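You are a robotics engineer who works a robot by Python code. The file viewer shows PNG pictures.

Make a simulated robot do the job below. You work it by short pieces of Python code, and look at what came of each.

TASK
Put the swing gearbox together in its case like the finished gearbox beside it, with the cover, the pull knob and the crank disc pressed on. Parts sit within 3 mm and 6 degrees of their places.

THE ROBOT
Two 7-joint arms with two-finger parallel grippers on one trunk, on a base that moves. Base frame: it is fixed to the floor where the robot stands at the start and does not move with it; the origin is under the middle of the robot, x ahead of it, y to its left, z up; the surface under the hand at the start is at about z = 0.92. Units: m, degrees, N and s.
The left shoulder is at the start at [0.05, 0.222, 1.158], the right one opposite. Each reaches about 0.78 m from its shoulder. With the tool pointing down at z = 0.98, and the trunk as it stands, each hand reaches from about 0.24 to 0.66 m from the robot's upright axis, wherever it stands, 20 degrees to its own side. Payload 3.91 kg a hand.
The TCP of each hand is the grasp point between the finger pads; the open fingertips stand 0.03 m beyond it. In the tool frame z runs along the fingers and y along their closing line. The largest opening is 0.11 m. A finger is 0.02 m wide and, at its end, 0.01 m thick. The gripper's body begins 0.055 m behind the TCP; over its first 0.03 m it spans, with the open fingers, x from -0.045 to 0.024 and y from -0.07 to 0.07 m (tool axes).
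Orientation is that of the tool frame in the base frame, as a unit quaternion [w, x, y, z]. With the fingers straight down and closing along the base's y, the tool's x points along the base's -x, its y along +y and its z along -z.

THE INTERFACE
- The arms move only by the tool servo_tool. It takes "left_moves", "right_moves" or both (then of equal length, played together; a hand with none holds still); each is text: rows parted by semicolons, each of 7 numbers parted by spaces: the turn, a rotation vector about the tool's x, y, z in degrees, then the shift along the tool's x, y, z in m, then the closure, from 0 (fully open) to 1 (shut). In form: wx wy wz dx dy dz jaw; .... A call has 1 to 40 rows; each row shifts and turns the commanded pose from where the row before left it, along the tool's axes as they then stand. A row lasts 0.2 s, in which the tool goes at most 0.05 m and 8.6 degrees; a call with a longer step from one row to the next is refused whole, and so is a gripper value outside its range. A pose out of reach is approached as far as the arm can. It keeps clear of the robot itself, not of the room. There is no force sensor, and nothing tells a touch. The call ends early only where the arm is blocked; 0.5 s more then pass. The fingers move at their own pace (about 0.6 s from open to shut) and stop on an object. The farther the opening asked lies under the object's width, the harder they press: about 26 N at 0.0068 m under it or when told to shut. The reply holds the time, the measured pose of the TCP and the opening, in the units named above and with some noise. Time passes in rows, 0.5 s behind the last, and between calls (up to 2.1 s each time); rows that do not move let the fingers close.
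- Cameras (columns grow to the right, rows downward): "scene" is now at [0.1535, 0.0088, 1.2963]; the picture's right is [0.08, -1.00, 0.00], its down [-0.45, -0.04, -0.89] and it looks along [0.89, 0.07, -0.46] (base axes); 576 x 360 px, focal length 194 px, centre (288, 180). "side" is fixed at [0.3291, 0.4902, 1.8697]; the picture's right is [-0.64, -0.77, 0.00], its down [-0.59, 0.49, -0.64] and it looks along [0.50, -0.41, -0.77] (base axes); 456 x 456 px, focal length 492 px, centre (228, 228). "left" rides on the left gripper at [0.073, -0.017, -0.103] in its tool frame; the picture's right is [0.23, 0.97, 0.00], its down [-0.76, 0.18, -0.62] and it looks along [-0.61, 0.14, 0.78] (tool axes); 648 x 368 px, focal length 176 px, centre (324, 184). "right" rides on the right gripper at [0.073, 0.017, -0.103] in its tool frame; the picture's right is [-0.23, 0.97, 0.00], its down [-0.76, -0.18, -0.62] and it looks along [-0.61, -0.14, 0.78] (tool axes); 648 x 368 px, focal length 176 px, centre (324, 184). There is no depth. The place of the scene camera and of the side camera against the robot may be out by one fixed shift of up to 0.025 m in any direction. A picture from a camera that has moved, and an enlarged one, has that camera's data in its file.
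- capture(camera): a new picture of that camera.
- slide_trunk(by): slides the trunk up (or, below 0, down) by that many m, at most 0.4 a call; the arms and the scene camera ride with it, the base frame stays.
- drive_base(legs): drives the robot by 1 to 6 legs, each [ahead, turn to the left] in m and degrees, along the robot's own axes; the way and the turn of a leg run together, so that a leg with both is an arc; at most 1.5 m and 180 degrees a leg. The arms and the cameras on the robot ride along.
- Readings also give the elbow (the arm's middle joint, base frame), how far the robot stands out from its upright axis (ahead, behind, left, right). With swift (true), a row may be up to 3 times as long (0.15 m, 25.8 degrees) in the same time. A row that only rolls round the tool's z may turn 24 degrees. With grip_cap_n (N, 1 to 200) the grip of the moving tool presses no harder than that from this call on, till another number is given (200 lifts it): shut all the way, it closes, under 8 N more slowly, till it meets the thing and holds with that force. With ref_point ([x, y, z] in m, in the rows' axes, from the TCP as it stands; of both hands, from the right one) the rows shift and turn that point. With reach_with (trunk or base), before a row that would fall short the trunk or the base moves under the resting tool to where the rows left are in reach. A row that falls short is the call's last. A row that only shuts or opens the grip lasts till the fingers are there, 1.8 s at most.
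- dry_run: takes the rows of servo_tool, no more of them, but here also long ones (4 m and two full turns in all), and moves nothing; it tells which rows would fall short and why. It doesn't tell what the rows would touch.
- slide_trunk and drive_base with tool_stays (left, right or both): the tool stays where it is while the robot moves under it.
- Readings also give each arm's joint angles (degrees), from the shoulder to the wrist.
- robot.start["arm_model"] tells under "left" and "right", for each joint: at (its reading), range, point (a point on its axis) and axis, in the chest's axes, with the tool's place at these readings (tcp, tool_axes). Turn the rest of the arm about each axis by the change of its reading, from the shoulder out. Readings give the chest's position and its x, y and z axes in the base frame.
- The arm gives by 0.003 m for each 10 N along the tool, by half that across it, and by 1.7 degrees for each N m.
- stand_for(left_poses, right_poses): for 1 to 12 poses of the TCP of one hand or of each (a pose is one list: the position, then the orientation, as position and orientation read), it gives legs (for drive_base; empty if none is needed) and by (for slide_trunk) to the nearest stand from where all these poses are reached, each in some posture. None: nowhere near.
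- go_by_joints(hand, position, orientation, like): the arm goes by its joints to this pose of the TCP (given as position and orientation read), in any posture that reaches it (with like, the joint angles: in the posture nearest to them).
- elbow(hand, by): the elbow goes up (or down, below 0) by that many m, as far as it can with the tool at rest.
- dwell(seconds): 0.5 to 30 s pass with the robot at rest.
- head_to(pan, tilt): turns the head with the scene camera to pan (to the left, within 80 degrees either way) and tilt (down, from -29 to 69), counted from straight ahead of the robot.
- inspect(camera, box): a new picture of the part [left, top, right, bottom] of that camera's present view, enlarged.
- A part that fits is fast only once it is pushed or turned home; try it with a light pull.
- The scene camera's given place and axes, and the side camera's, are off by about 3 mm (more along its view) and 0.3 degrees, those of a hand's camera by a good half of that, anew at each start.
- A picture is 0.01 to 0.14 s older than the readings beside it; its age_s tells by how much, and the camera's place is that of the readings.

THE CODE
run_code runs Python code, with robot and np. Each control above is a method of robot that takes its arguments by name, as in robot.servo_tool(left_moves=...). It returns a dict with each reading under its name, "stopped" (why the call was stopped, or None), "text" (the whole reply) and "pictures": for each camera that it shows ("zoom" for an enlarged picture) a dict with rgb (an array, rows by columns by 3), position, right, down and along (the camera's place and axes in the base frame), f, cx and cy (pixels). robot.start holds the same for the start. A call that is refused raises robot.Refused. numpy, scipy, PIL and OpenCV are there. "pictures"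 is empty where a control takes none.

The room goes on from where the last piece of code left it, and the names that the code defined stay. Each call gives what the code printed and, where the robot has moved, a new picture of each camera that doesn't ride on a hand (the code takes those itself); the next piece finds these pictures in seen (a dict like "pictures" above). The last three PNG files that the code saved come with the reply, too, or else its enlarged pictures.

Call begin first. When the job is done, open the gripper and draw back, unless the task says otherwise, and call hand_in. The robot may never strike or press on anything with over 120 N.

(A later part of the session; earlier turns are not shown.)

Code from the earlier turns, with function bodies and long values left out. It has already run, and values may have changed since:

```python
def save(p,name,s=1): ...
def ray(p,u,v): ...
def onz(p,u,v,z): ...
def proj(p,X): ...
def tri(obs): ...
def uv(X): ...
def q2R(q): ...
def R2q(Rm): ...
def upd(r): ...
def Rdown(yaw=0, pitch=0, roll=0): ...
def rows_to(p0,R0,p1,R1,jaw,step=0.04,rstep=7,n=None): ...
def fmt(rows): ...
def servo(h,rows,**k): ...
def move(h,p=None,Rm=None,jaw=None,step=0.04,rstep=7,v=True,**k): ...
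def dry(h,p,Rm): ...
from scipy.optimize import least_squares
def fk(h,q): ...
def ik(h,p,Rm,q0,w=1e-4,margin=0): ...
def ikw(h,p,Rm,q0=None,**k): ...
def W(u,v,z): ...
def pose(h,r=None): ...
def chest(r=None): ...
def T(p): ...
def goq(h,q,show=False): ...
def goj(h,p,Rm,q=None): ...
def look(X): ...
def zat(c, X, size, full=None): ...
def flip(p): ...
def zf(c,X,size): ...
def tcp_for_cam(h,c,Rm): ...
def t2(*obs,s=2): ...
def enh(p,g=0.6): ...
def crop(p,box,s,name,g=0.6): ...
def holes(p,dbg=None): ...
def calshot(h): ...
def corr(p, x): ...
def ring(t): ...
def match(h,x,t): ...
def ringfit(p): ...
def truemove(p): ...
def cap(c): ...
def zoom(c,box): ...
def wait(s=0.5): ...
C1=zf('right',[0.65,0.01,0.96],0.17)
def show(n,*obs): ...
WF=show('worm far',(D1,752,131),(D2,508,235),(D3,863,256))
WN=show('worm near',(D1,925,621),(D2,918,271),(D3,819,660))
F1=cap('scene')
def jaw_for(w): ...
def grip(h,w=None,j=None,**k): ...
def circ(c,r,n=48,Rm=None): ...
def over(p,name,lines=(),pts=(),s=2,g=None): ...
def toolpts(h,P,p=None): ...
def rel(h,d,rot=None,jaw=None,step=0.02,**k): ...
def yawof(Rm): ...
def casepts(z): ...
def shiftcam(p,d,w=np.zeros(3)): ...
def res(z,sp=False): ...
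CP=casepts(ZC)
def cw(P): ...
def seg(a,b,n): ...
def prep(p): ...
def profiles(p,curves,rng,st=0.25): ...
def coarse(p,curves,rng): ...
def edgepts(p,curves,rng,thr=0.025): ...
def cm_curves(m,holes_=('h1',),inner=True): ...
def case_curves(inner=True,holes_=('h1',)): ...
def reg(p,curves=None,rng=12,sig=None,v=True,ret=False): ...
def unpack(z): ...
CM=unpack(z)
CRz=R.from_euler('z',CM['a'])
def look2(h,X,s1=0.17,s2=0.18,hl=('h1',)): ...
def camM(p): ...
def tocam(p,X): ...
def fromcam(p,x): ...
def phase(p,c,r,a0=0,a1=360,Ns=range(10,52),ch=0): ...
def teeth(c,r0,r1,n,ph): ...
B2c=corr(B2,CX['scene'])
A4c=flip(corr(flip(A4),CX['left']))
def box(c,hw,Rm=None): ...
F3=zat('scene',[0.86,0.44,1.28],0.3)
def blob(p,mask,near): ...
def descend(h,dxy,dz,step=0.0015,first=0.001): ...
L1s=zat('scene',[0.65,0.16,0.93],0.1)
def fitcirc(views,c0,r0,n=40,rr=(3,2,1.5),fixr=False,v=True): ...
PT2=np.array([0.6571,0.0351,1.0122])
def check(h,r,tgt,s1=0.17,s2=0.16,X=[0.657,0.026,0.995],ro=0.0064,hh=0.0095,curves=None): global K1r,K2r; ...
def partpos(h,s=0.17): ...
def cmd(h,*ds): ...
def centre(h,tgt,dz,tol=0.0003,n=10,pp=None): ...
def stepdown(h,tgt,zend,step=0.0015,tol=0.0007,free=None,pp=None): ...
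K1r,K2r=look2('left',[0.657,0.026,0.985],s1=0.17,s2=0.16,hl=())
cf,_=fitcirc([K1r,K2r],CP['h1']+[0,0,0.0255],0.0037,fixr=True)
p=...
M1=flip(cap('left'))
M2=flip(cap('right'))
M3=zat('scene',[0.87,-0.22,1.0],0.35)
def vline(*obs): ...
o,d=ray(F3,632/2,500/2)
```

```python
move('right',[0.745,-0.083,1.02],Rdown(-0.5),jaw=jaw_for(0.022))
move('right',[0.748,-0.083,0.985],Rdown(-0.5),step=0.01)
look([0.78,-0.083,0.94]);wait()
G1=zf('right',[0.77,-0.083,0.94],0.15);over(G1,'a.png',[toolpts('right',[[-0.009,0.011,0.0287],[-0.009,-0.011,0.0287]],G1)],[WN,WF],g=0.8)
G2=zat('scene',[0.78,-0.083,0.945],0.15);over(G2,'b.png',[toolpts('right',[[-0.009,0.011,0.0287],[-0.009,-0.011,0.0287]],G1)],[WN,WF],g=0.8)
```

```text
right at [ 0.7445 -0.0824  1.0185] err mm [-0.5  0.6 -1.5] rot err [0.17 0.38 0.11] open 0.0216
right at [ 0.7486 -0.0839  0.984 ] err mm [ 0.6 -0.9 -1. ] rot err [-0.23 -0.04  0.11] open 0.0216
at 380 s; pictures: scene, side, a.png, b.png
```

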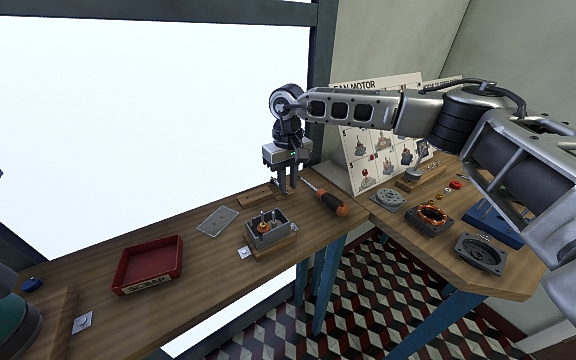

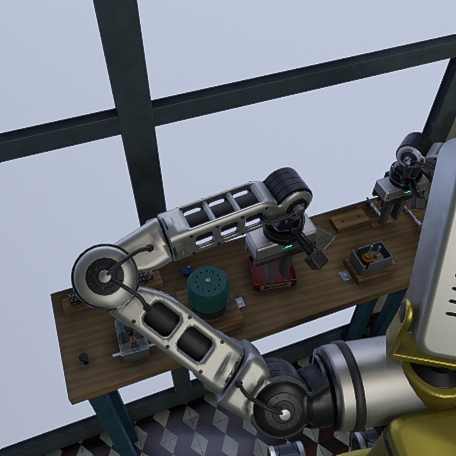

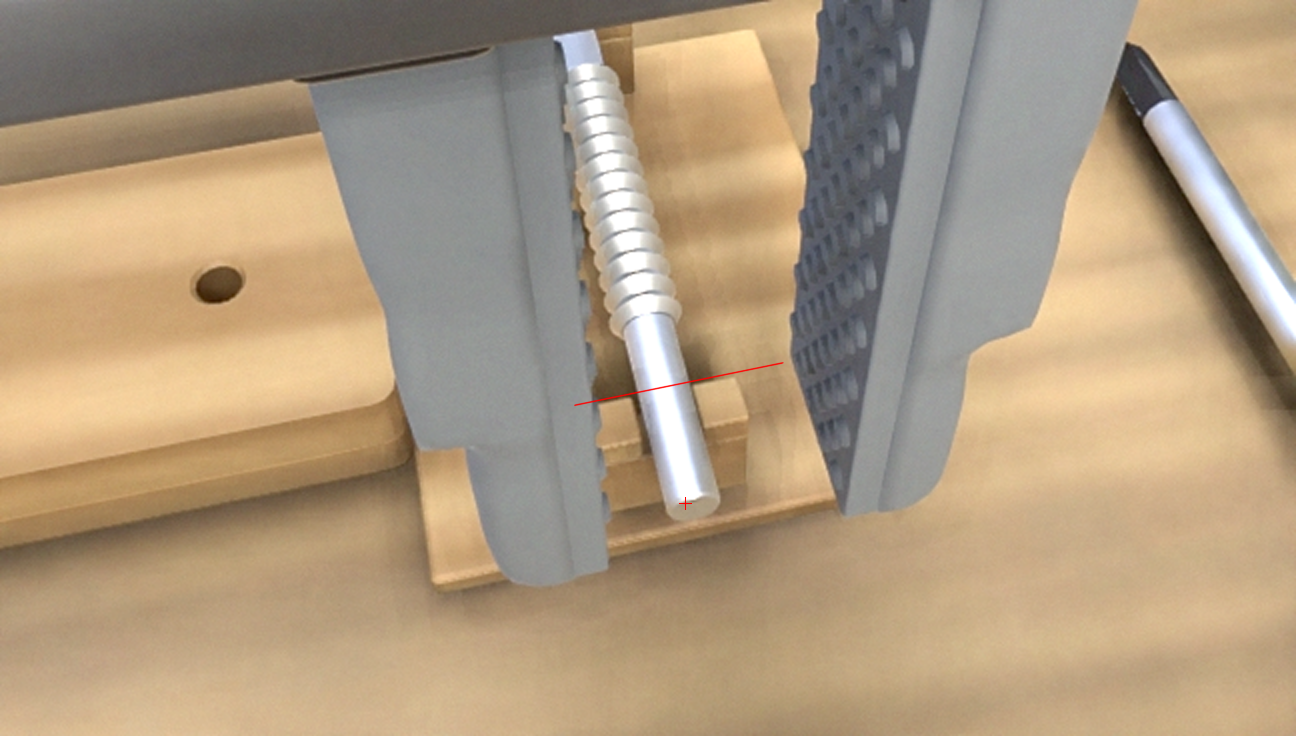

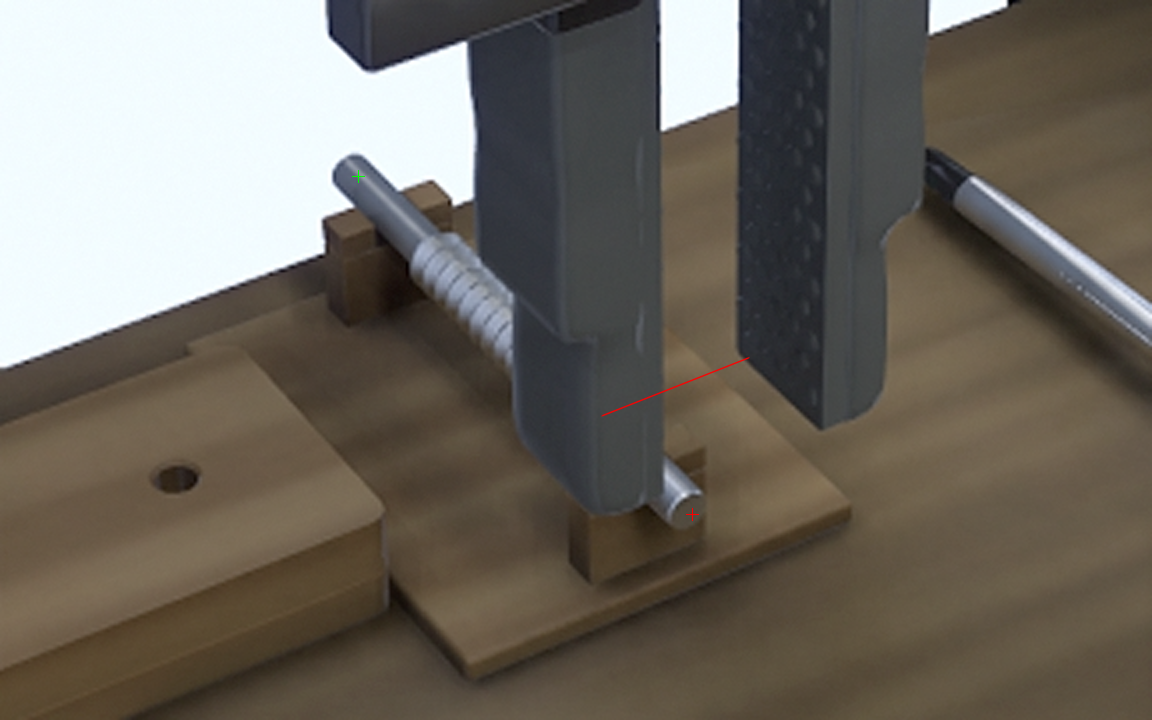

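```python
we=show('worm end',(G1,693,504),(G2,686,511))
cr=show('cradle top outer R',(G1,748,420),(G2,706,448))
f1=show('R pad far tip',(G1,791,357),(G2,738,352))
f2=show('R pad near tip',(G1,845,515),(G2,821,429))
f3=show('L pad near tip',(G1,608,568),(G2,662,500))
print(G1['r']['right'][0])
```

```text
worm end [ 0.7535 -0.0835  0.938 ] [[-6.0, -4.0], [6.0, 2.0]]
cradle top outer R [ 0.7617 -0.0919  0.9392] [[-6.0, -4.0], [6.0, 2.0]]
R pad far tip [ 0.7594 -0.0954  0.9549] [[-8.0, -5.0], [7.0, 3.0]]
R pad near tip [ 0.7405 -0.0954  0.9551] [[-9.0, -5.0], [7.0, 2.0]]
L pad near tip [ 0.7414 -0.0722  0.9533] [[-7.0, -5.0], [6.0, 2.0]]
[ 0.7485 -0.0837  0.9845]
at 380 s; pictures: none, as the robot has not moved
```

```python
descend('right',[0.0003,0.0003],-0.0225,step=0.005);wait()
G1=zf('right',[0.76,-0.083,0.94],0.13);save(enh(G1,.8),'c.png',2)
grip('right',0.010);grip('right',j=1.0);wait()
rel('right',[-0.0058,0,0.0003],step=0.002);wait()
grip('right',0.014)
rel('right',[0.0055,0,0],step=0.003);wait()
G1=zf('right',[0.76,-0.083,0.94],0.13);save(enh(G1,.8),'a.png',2)
G2=zat('scene',[0.78,-0.083,0.945],0.15);save(enh(G2,.7),'b.png',2)
```

```text
right at [ 0.7509 -0.0811  0.9637] moved [  2.4   2.6 -20.8] tilt [ 0.13 -0.1 ] open 0.0216
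right opening 0.009
right opening 0.0047
right at [ 0.7459 -0.0822  0.9635] tilt [ 0.24 -0.08] yaw -0.7 open 0.0047
right opening 0.0139
right at [ 0.749  -0.0822  0.9625] tilt [ 0.13 -0.1 ] yaw -0.7 open 0.0139
at 386 s; pictures: scene, side, c.png, a.png, b.png
```

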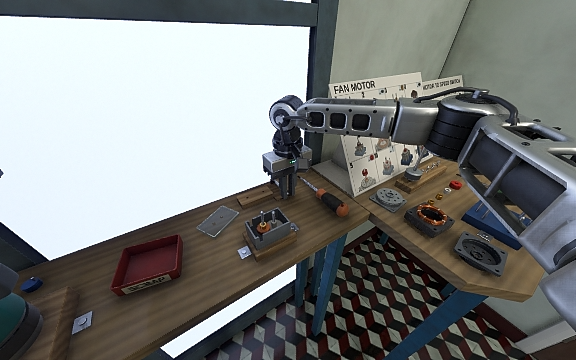

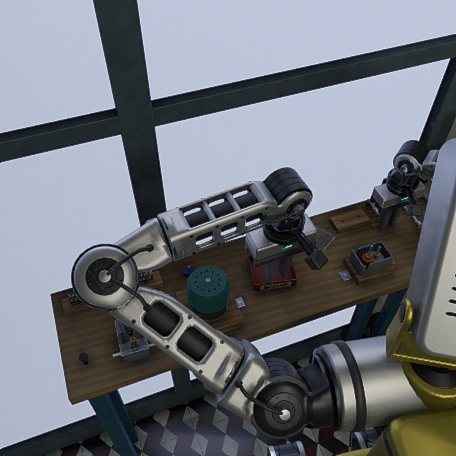

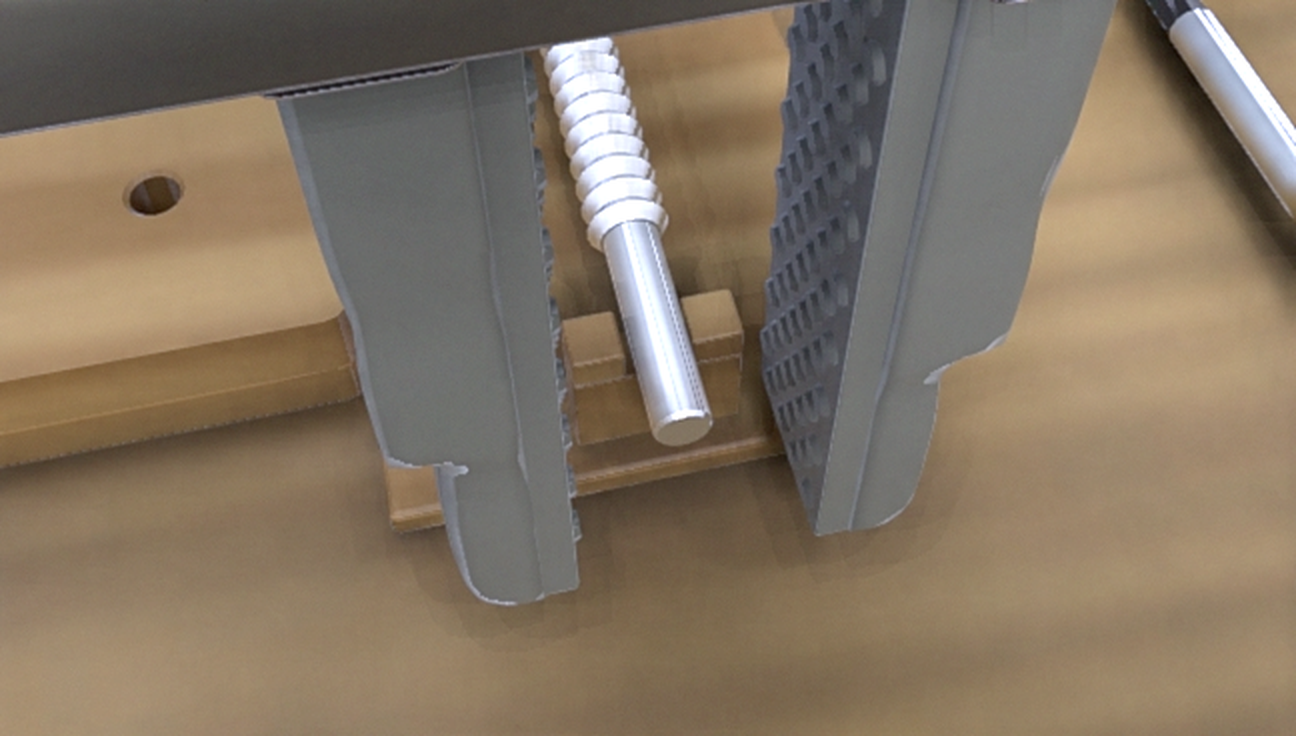

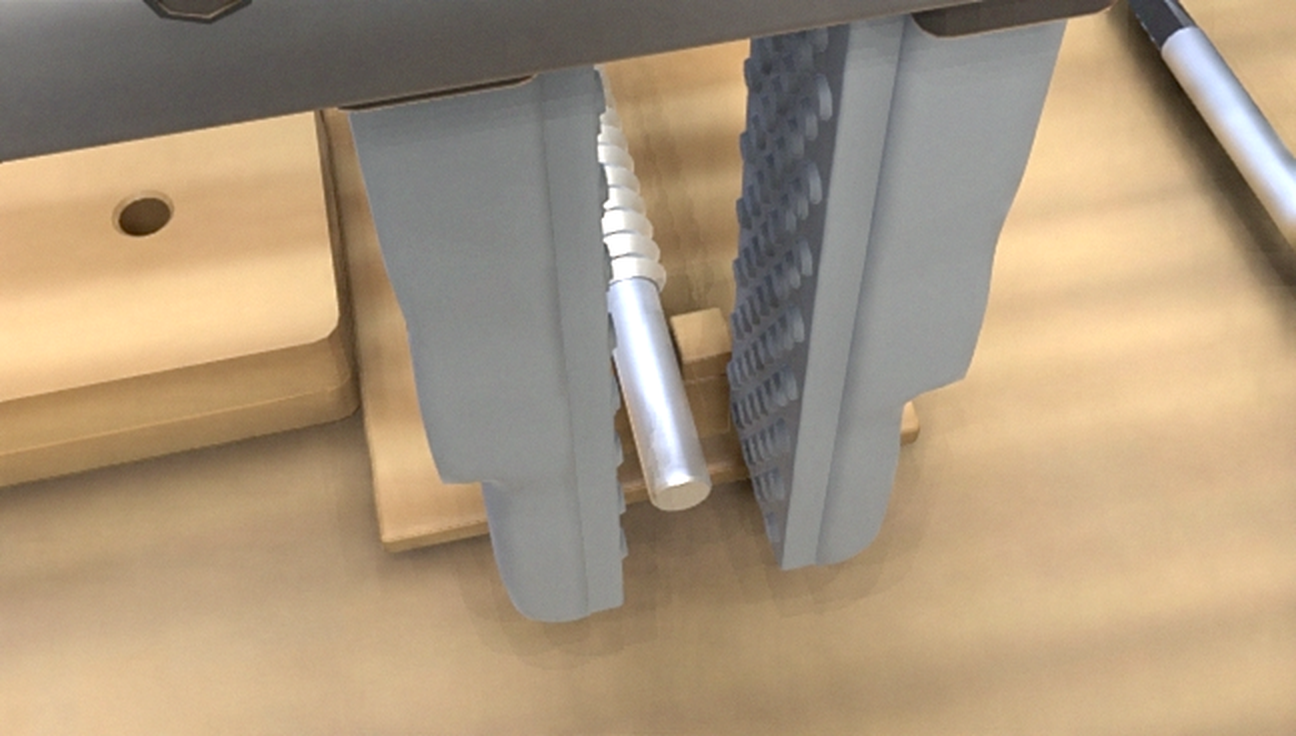

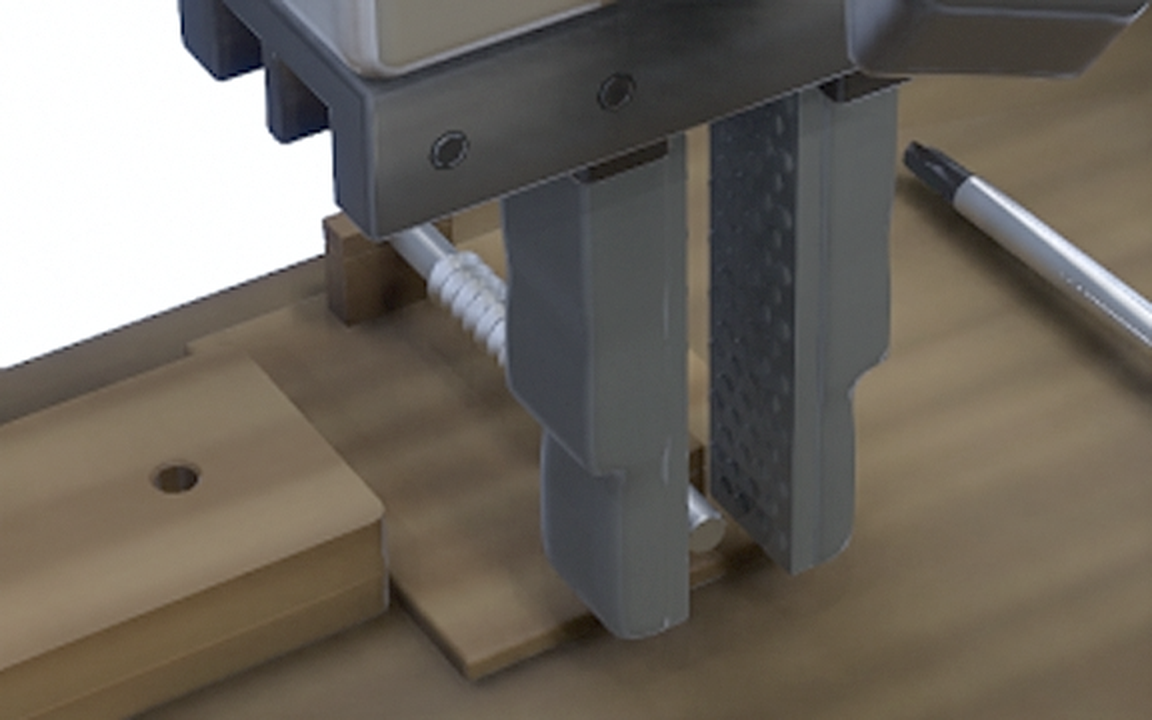

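```python
we=show('worm end',(G1,683,493),(G2,708,535))
f2=show('R pad near tip',(G1,783,569),(G2,791,574))
f3=show('L pad near tip',(G1,623,604),(G2,688,620))
rel('right',[0,we[1]-(f2[1]+f3[1])/2,-0.001],step=0.003)
grip('right',0.010);grip('right',j=1.0);wait()
rel('right',[0,0,0.025],step=0.005);wait()
G2=zat('scene',[0.785,-0.083,0.96],0.17);save(enh(G2,.7),'b.png',2)
G1=zf('right',[0.76,-0.083,0.96],0.13);save(enh(G1,.8),'a.png',2)
```

```text
worm end [ 0.7463 -0.0821  0.9398] [[-7.0, -5.0], [6.0, 2.0]]
R pad near tip [ 0.7384 -0.0897  0.9354] [[-8.0, -5.0], [7.0, 2.0]]
L pad near tip [ 0.7391 -0.0744  0.9345] [[-7.0, -5.0], [6.0, 2.0]]
right at [ 0.7485 -0.0807  0.9631] tilt [ 0.24 -0.08] yaw -0.7 open 0.0139
right opening 0.0095
right opening 0.0047
right at [ 0.7495 -0.0831  0.9872] tilt [ 0.24 -0.08] yaw -0.7 open 0.0047
at 391 s; pictures: scene, side, b.png, a.png
```

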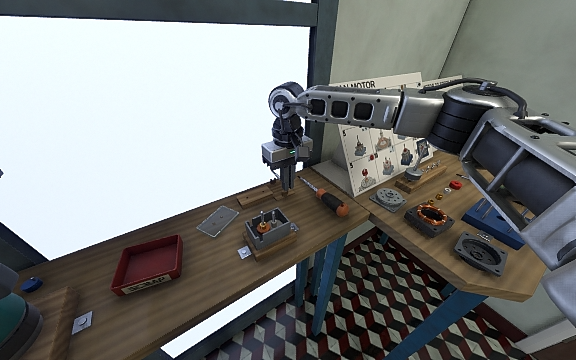

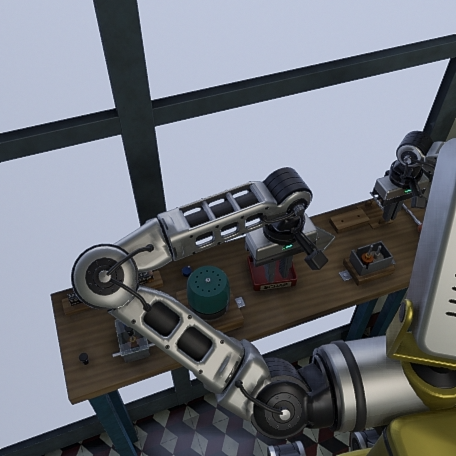

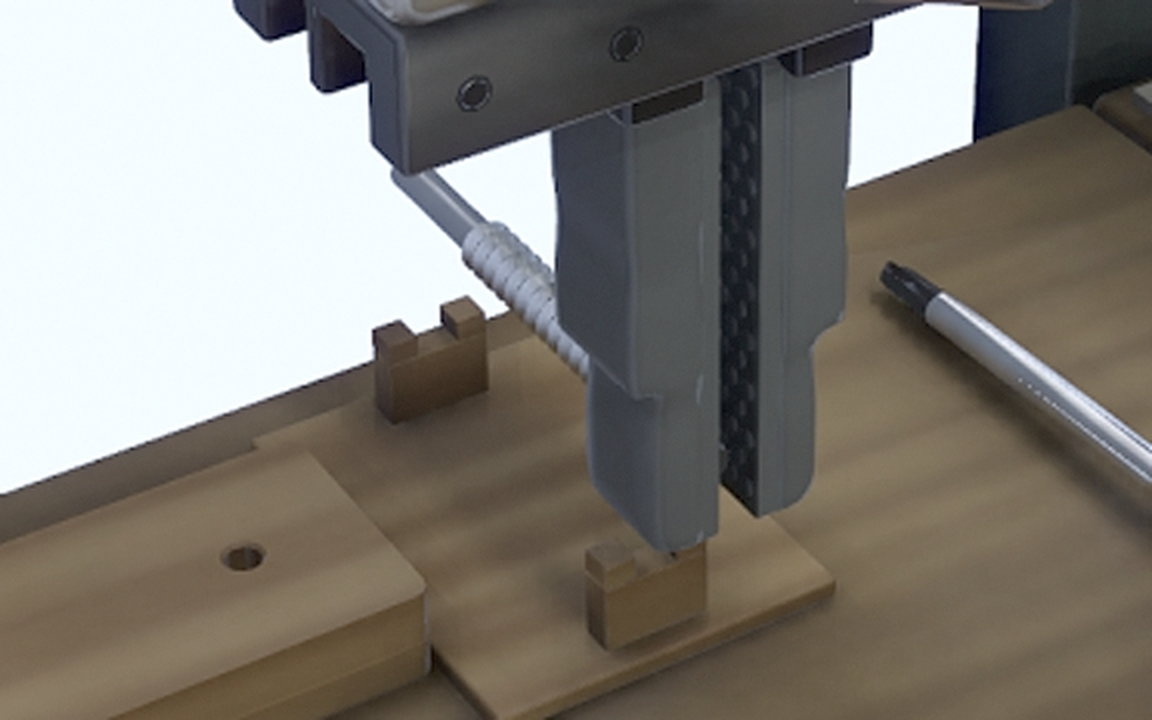

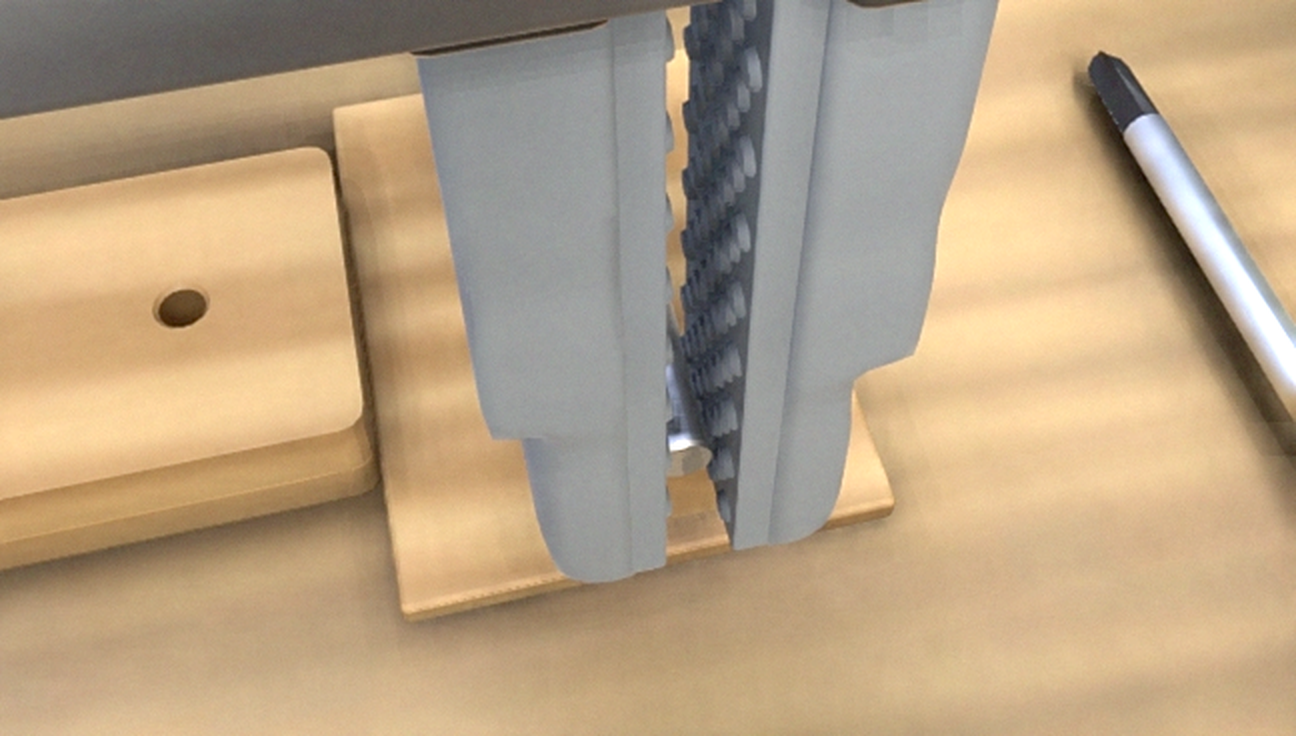

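```python
move('right',[0.745,-0.08,1.075],Rdown(-0.5),step=0.02)
move('right',[0.6138,0.053,1.075],Rdown(-0.5),step=0.02)
move('right',[0.6138,0.0545,1.03],Rdown(-0.5),step=0.01)
print(ikw('left',[0.74,0.16,1.05],Rdown(-50)))
move('left',[0.72,0.22,1.09],Rdown(-30))
move('left',[0.74,0.16,1.05],Rdown(-50))
look([0.657,0.05,0.98]);wait()
SLOT=cw([0,0.0276,-0.0175]);UD=CRz.apply([1,0,0]);VD=CRz.apply([0,1,0]);print(SLOT)
def wline(c,d=UD): return np.array([c-d*0.0445,c+d*0.0445])
K1r,K2r=look2('left',[0.657,0.045,0.985],s1=0.2,s2=0.2,hl=())
for p,n in[(K1r,'a.png'),(K2r,'b.png')]: over(p,n,case_curves(holes_=())+[wline(SLOT),wline(SLOT+[0,0,0.044])],g=0.8)
```

```text
right at [ 0.7451 -0.0787  1.0773] err mm [0.1 1.3 2.3] rot err [-0.08 -0.24 -0.11] open 0.0047
right at [0.6135 0.0524 1.0739] err mm [-0.3 -0.6 -1.1] rot err [0.06 0.36 0.11] open 0.0047
right at [0.6149 0.0533 1.0296] err mm [ 1.1 -1.2 -0.4] rot err [-0.23 -0.04  0.24] open 0.0047
(array([ 112.0011,   20.3382, -103.776 ,   88.7744,  -69.2347,   85.0234,
       -152.9254]), np.float64(3.634717455913938e-05))
left at [0.7218 0.2215 1.0883] err mm [ 1.8  1.5 -1.7] rot err [ 0.01  0.11 -0.43] open 0.0167
left at [0.7379 0.159  1.0513] err mm [-2.1 -1.   1.3] rot err [-0.14 -0.08  0.1 ] open 0.0167
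[0.657  0.0528 0.962 ]
reg left [-0.8  1.1 -0.2 -0.1  0.6  0.2] inl 139 / 184
reg scene [-0.7 -0.9 -0.7 -0.   0.2 -0.2] inl 101 / 184
at 400 s; pictures: scene, side, a.png, b.png
```

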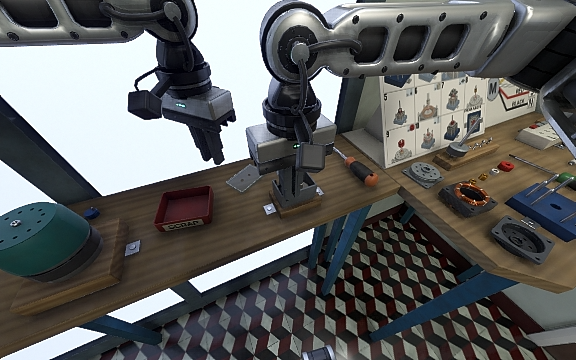

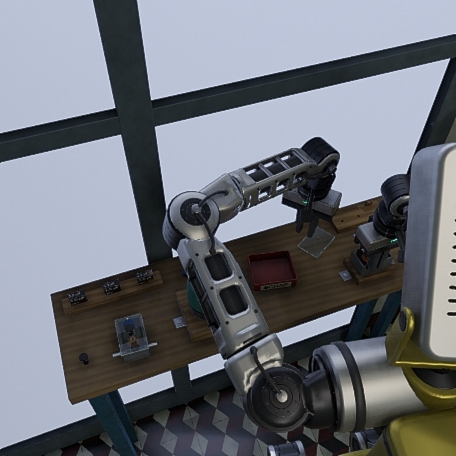

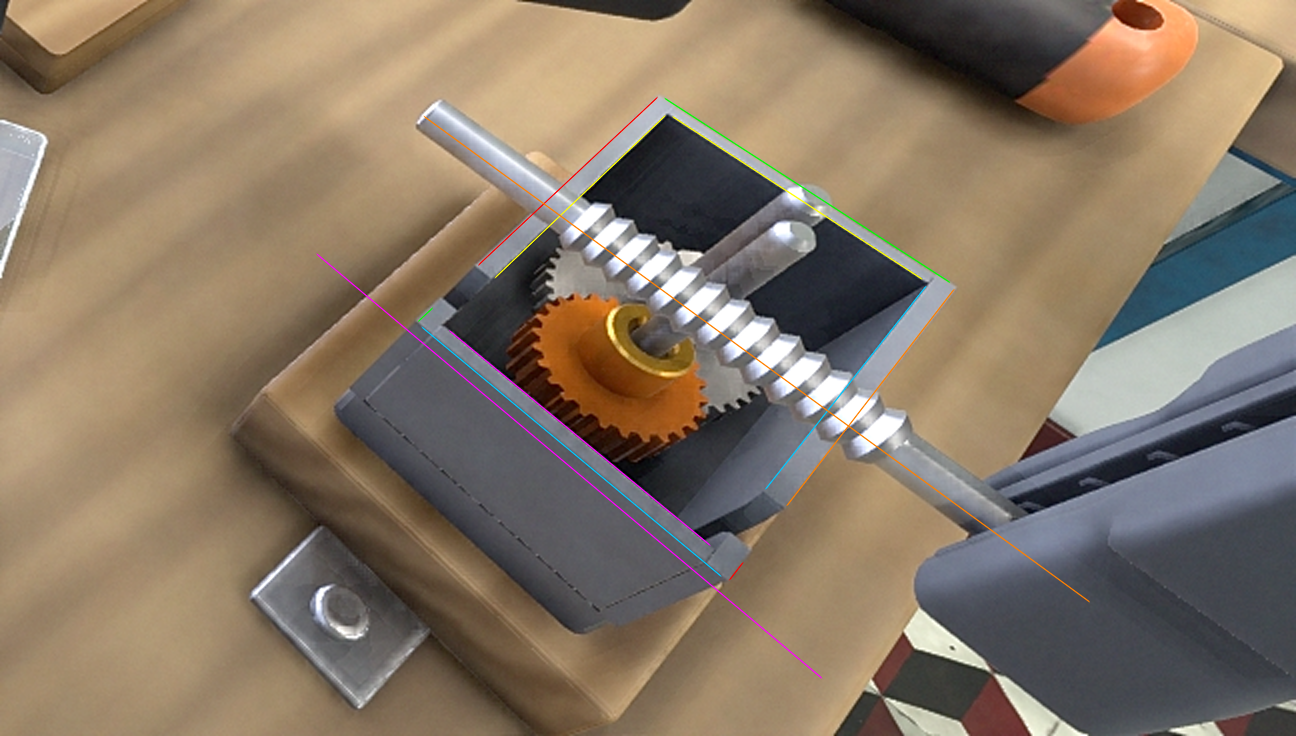

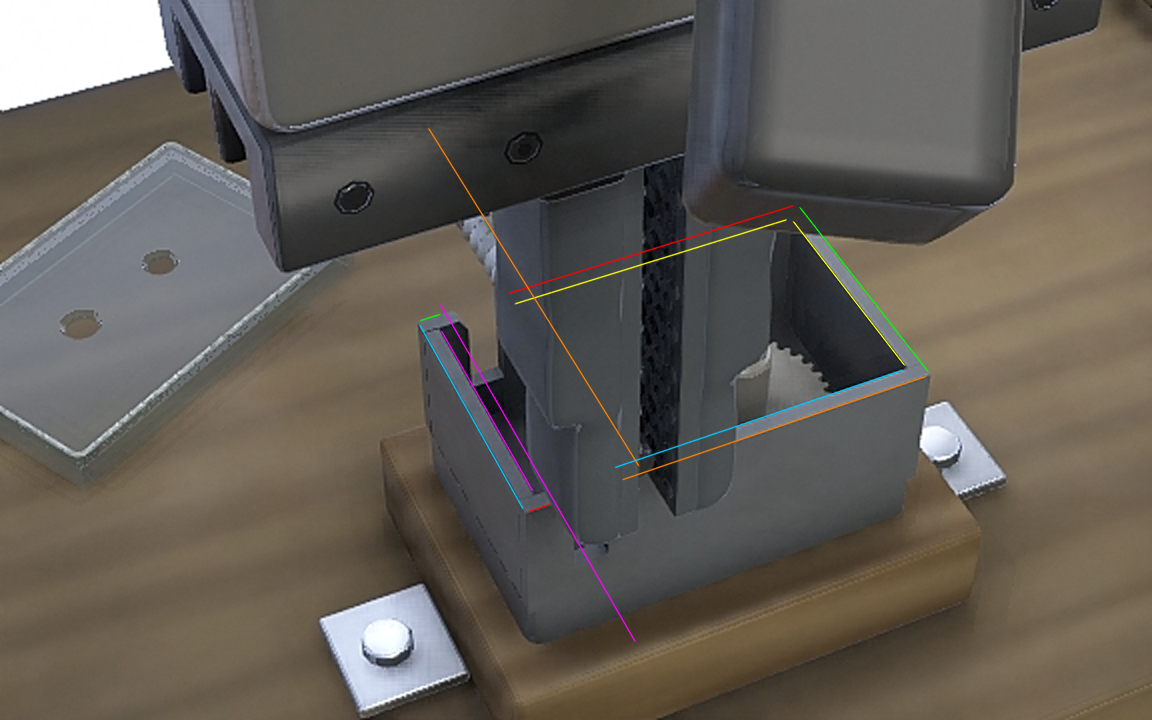

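```python
V1=K1r
move('left',[0.76,0.19,1.07],Rdown(20))
move('left',[0.75,0.115,1.05],Rdown(90));wait()
V2=reg(zf('left',[0.66,0.045,0.985],0.2),case_curves(holes_=()),rng=16)
def worm_curves(p,c,d):
    o=[]
    for s0,s1 in[(0.022,0.043),(-0.033,-0.022)]:
        n=np.cross(d,c+d*s0-p['position']);n/=np.linalg.norm(n)
        for sg in(1,-1): o.append(seg(c+d*s0+sg*0.003*n,c+d*s1+sg*0.003*n,14))
    return o
def wd(x): d=np.array([1,x[3],x[4]]);return x[:3],d/np.linalg.norm(d)
def fitworm(views,x0,rr=(6,4,2,1.5),ends=()):
    x=np.array(x0,float)
    for k in rr:
        D=[edgepts(p,worm_curves(p,*wd(x)),k) for p in views]
        f=lambda x:np.concatenate([((proj(p,np.concatenate(worm_curves(p,*wd(x))))-E)*N).sum(1)[ok] for p,(E,N,ok) in zip(views,D)])
        g=lambda x:np.concatenate([[0]]+[(proj(p,wd(x)[0]+wd(x)[1]*0.0445)-[u/2,v/2])*0.5 for p,u,v in ends])
        for it in range(2):
            w=1/np.sqrt(1+(f(x)/(0.3*k))**2)
            x=least_squares(lambda x:np.r_[f(x)*w,g(x),(x[:3]-x0[:3])/0.003,(x[3:]-x0[3:])/0.05],x,x_scale=1e-3).x
    print('worm',x[:3],'yaw %.2f pitch %.2f'%tuple(np.degrees(x[3:])),'med',np.median(np.abs(f(x))).round(2));return x
over(V2,'a.png',case_curves(holes_=())+[wline(SLOT),wline(SLOT+[0,0,0.044])],g=0.8)
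```

```text
left at [0.7615 0.1913 1.0721] err mm [1.5 1.3 2.1] rot err [-0.07 -0.15  0.22] open 0.0167
left at [0.7488 0.1154 1.0471] err mm [-1.2  0.4 -2.9] rot err [ 0.45  0.24 -0.3 ] open 0.0167
reg left [-0.  -2.3 -1.5 -1.4 -1.4  1.6] inl 65 / 184
at 406 s; pictures: scene, side, a.png
```

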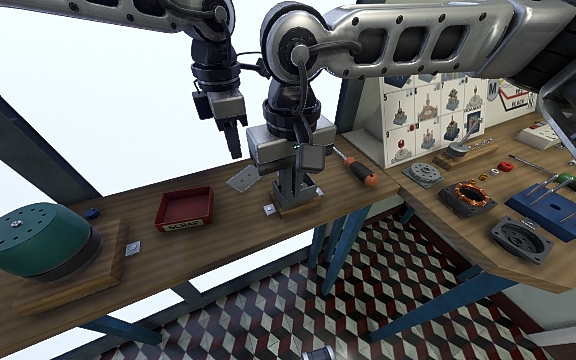

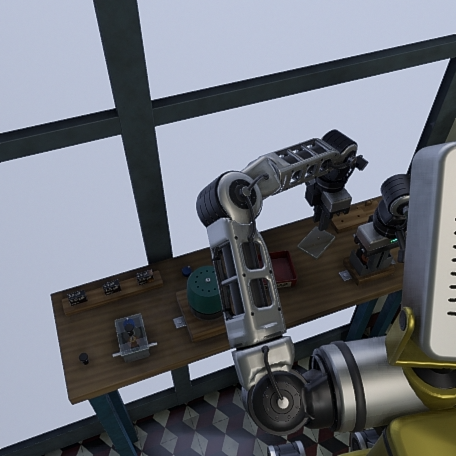

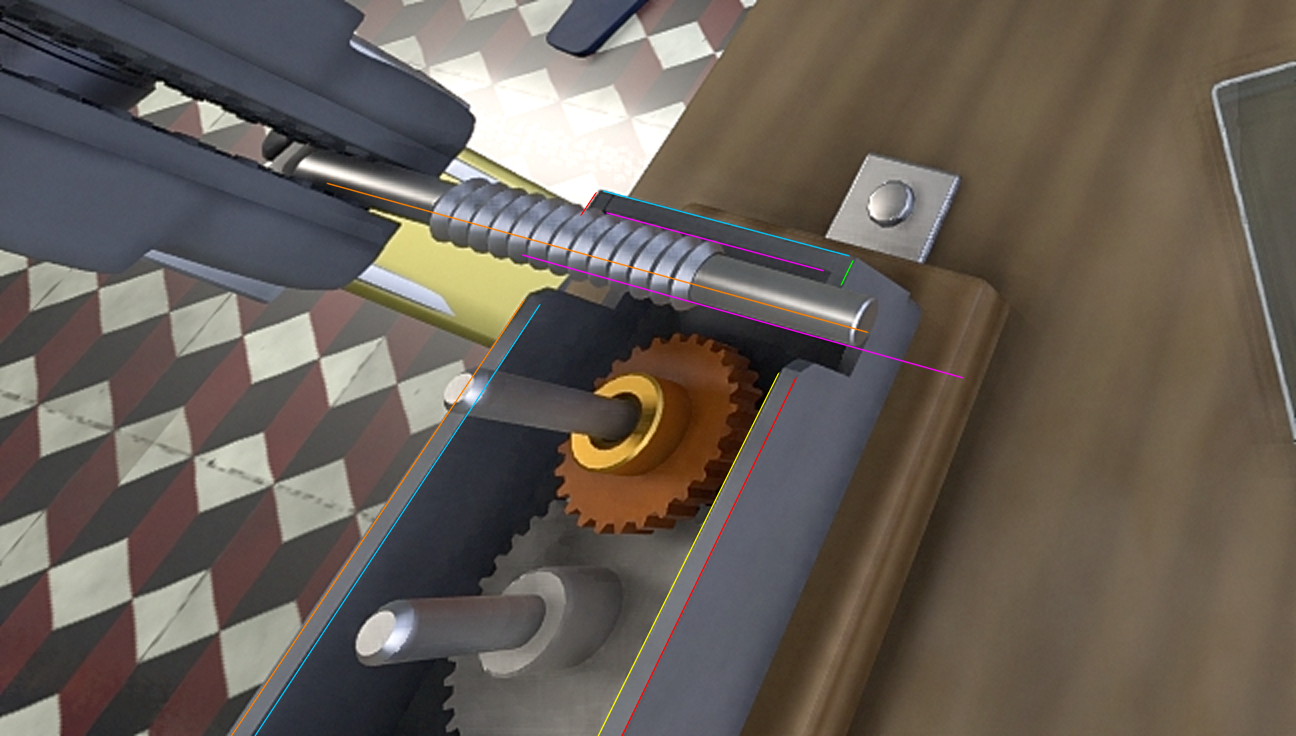

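```python
V2=reg(zf('left',[0.655,0.03,0.985],0.28),case_curves(holes_=()),rng=10)
x0=np.r_[SLOT+[0,0.001,0.045],-0.009,0]
xw=fitworm([V1,V2],x0,ends=[(V1,429,113)])
c,d=wd(xw);print('offset from slot line',CRz.inv().apply(c-SLOT)*1000)
def slotlines(ys=0.0276,w=0.0064,dp=0.0205):
    return [cw(np.array([[s*CM['W']/2,ys-w/2,-0.004],[s*CM['W']/2,ys-w/2,-dp],[s*CM['W']/2,ys+w/2,-dp],[s*CM['W']/2,ys+w/2,-0.004]])) for s in(1,-1)]
over(V2,'a.png',case_curves(holes_=())+worm_curves(V2,c,d)+slotlines(),[c+d*.0445,c+d*.02,c-d*.02],g=0.8)
over(V1,'b.png',worm_curves(V1,c,d)+slotlines(),[c+d*.0445,c+d*.02,c-d*.02],g=0.8)
over(K2r,'c.png',slotlines(),g=0.7)
over(reg(C1,v=False),'c.png',slotlines(),g=0.7)
```

```text
reg left [ 0.1 -2.2 -1.4 -1.4 -1.3  1.4] inl 82 / 184
worm [0.6566 0.0541 1.0068] yaw -0.84 pitch -0.39 med 0.2
offset from slot line [-0.3973  1.304  44.867 ]
at 406 s; pictures: a.png, b.png, c.png
```

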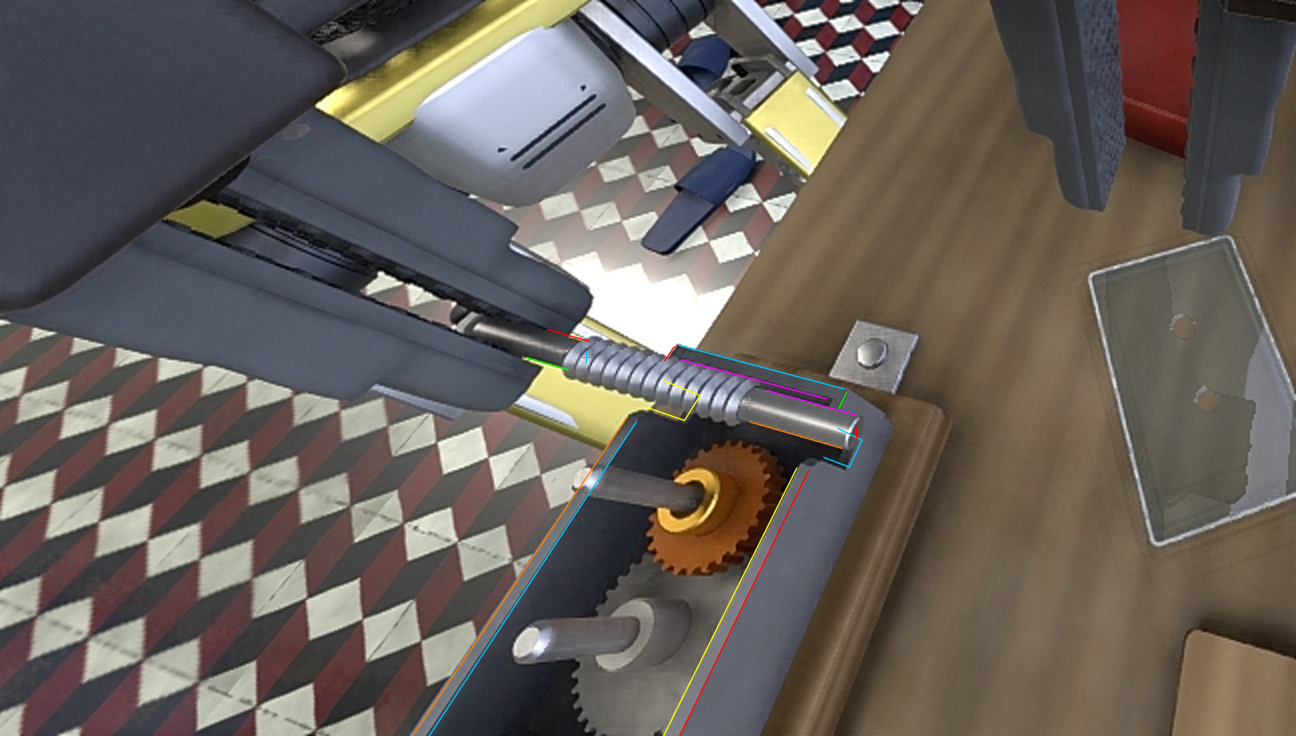

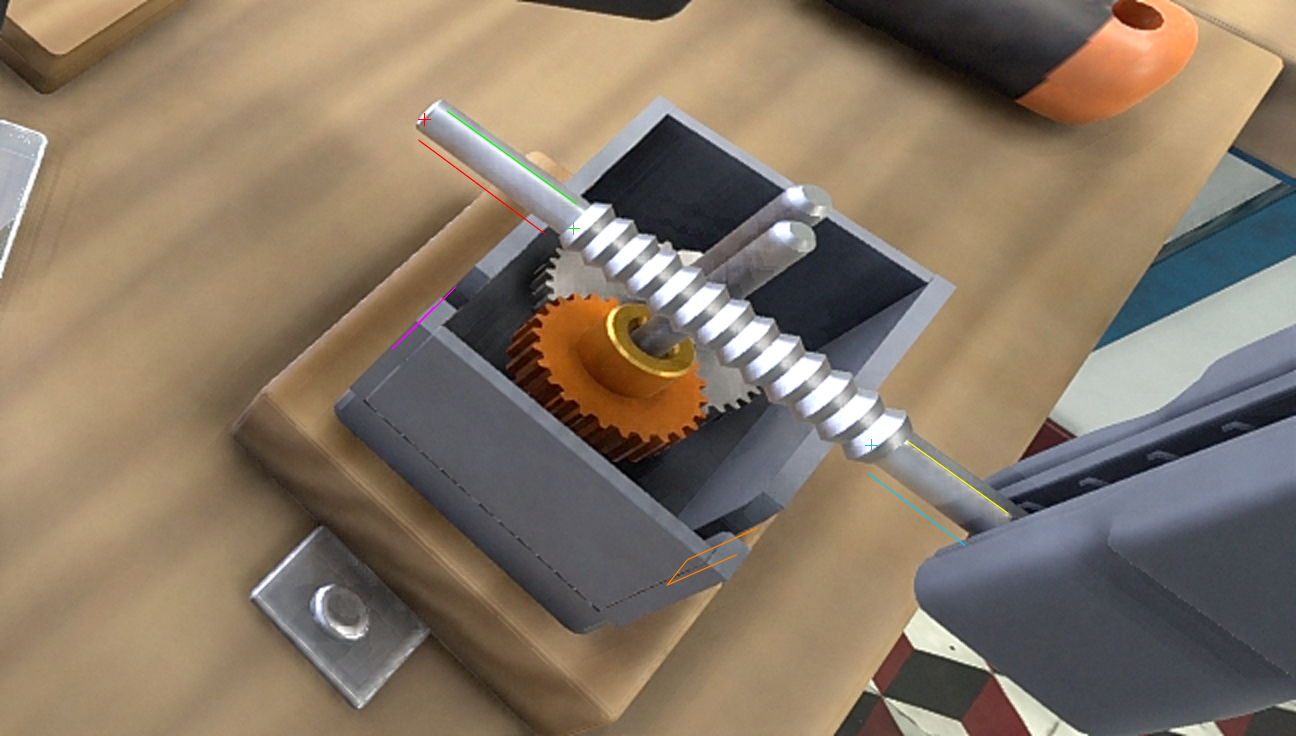

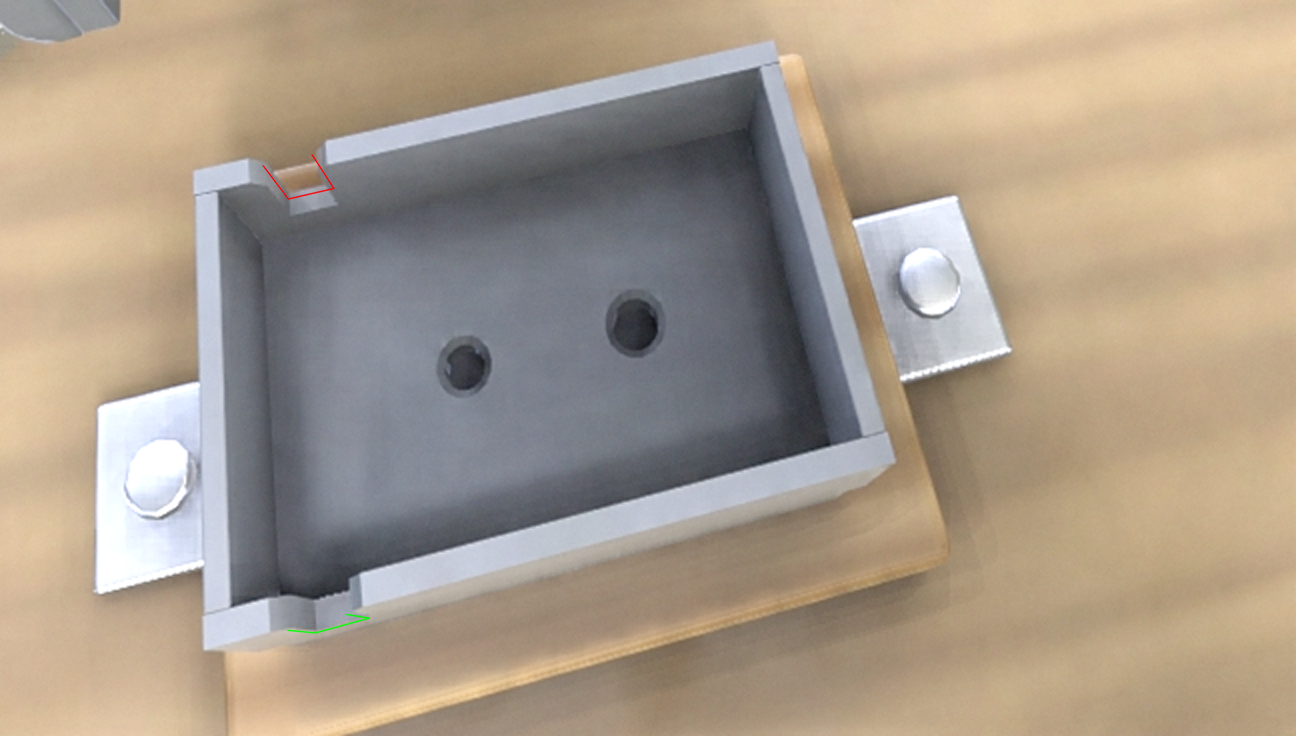

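```python
SLOT=cw([0,0.0276,-0.0155])
xw=fitworm([V1,V2],np.r_[0.6566,0.0541,1.0088,-0.012,0],rr=(4,3,2,1.5),ends=[(V1,429,113)])
c,d=wd(xw);print('offset from slot line',CRz.inv().apply(c-SLOT)*1000)
over(V1,'c.png',worm_curves(V1,c,d),[c+d*.0445,c+d*.02,c-d*.02],g=0.8)
WT_=pose('right');WOFF=WT_[1].inv().apply(c-WT_[0]);print(WOFF)
dz=0.9835-c[2]
descend('right',(SLOT-c)[:2]*[1,0.5],dz,step=0.005);wait()
def wormcheck(z0,view=None):
    global V2
    V2=reg(zf('left',[0.655,0.035,0.975],0.24),case_curves(holes_=()),rng=10,v=False)
    x=fitworm([V2],np.r_[SLOT[0],SLOT[1],z0,-0.01,xw[4]],rr=(5,3,2,1.5))
    c,d=wd(x);print('offset from slot line',CRz.inv().apply(c-SLOT)*1000)
    over(V2,'a.png',worm_curves(V2,c,d)+slotlines(dp=0.0185),[c+d*.0445,c+d*.02,c-d*.02],g=0.8);return c,d
c,d=wormcheck(0.9835)
K2r=reg(zat('scene',[0.657,0.045,0.975],0.18),case_curves(holes_=()));over(K2r,'b.png',slotlines(dp=0.0185)+[wline(c,d)],g=0.8)
```

```text
worm [0.6567 0.054  1.0086] yaw -0.87 pitch -0.74 med 0.23
offset from slot line [-0.3621  1.2194 44.5727]
[-0.0419  0.0014  0.0214]
right at [0.6136 0.0537 1.0049] moved [ -1.2   0.8 -25. ] tilt [ 0.05 -0.34] open 0.0047
worm [0.657  0.0525 0.982 ] yaw -0.66 pitch -0.47 med 0.21
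offset from slot line [-0.0142 -0.2529 18.0695]
reg scene [ 0.6 -0.4  1.1 -0.2 -0.3 -0. ] inl 28 / 184
at 408 s; pictures: scene, side, c.png, a.png, b.png
```

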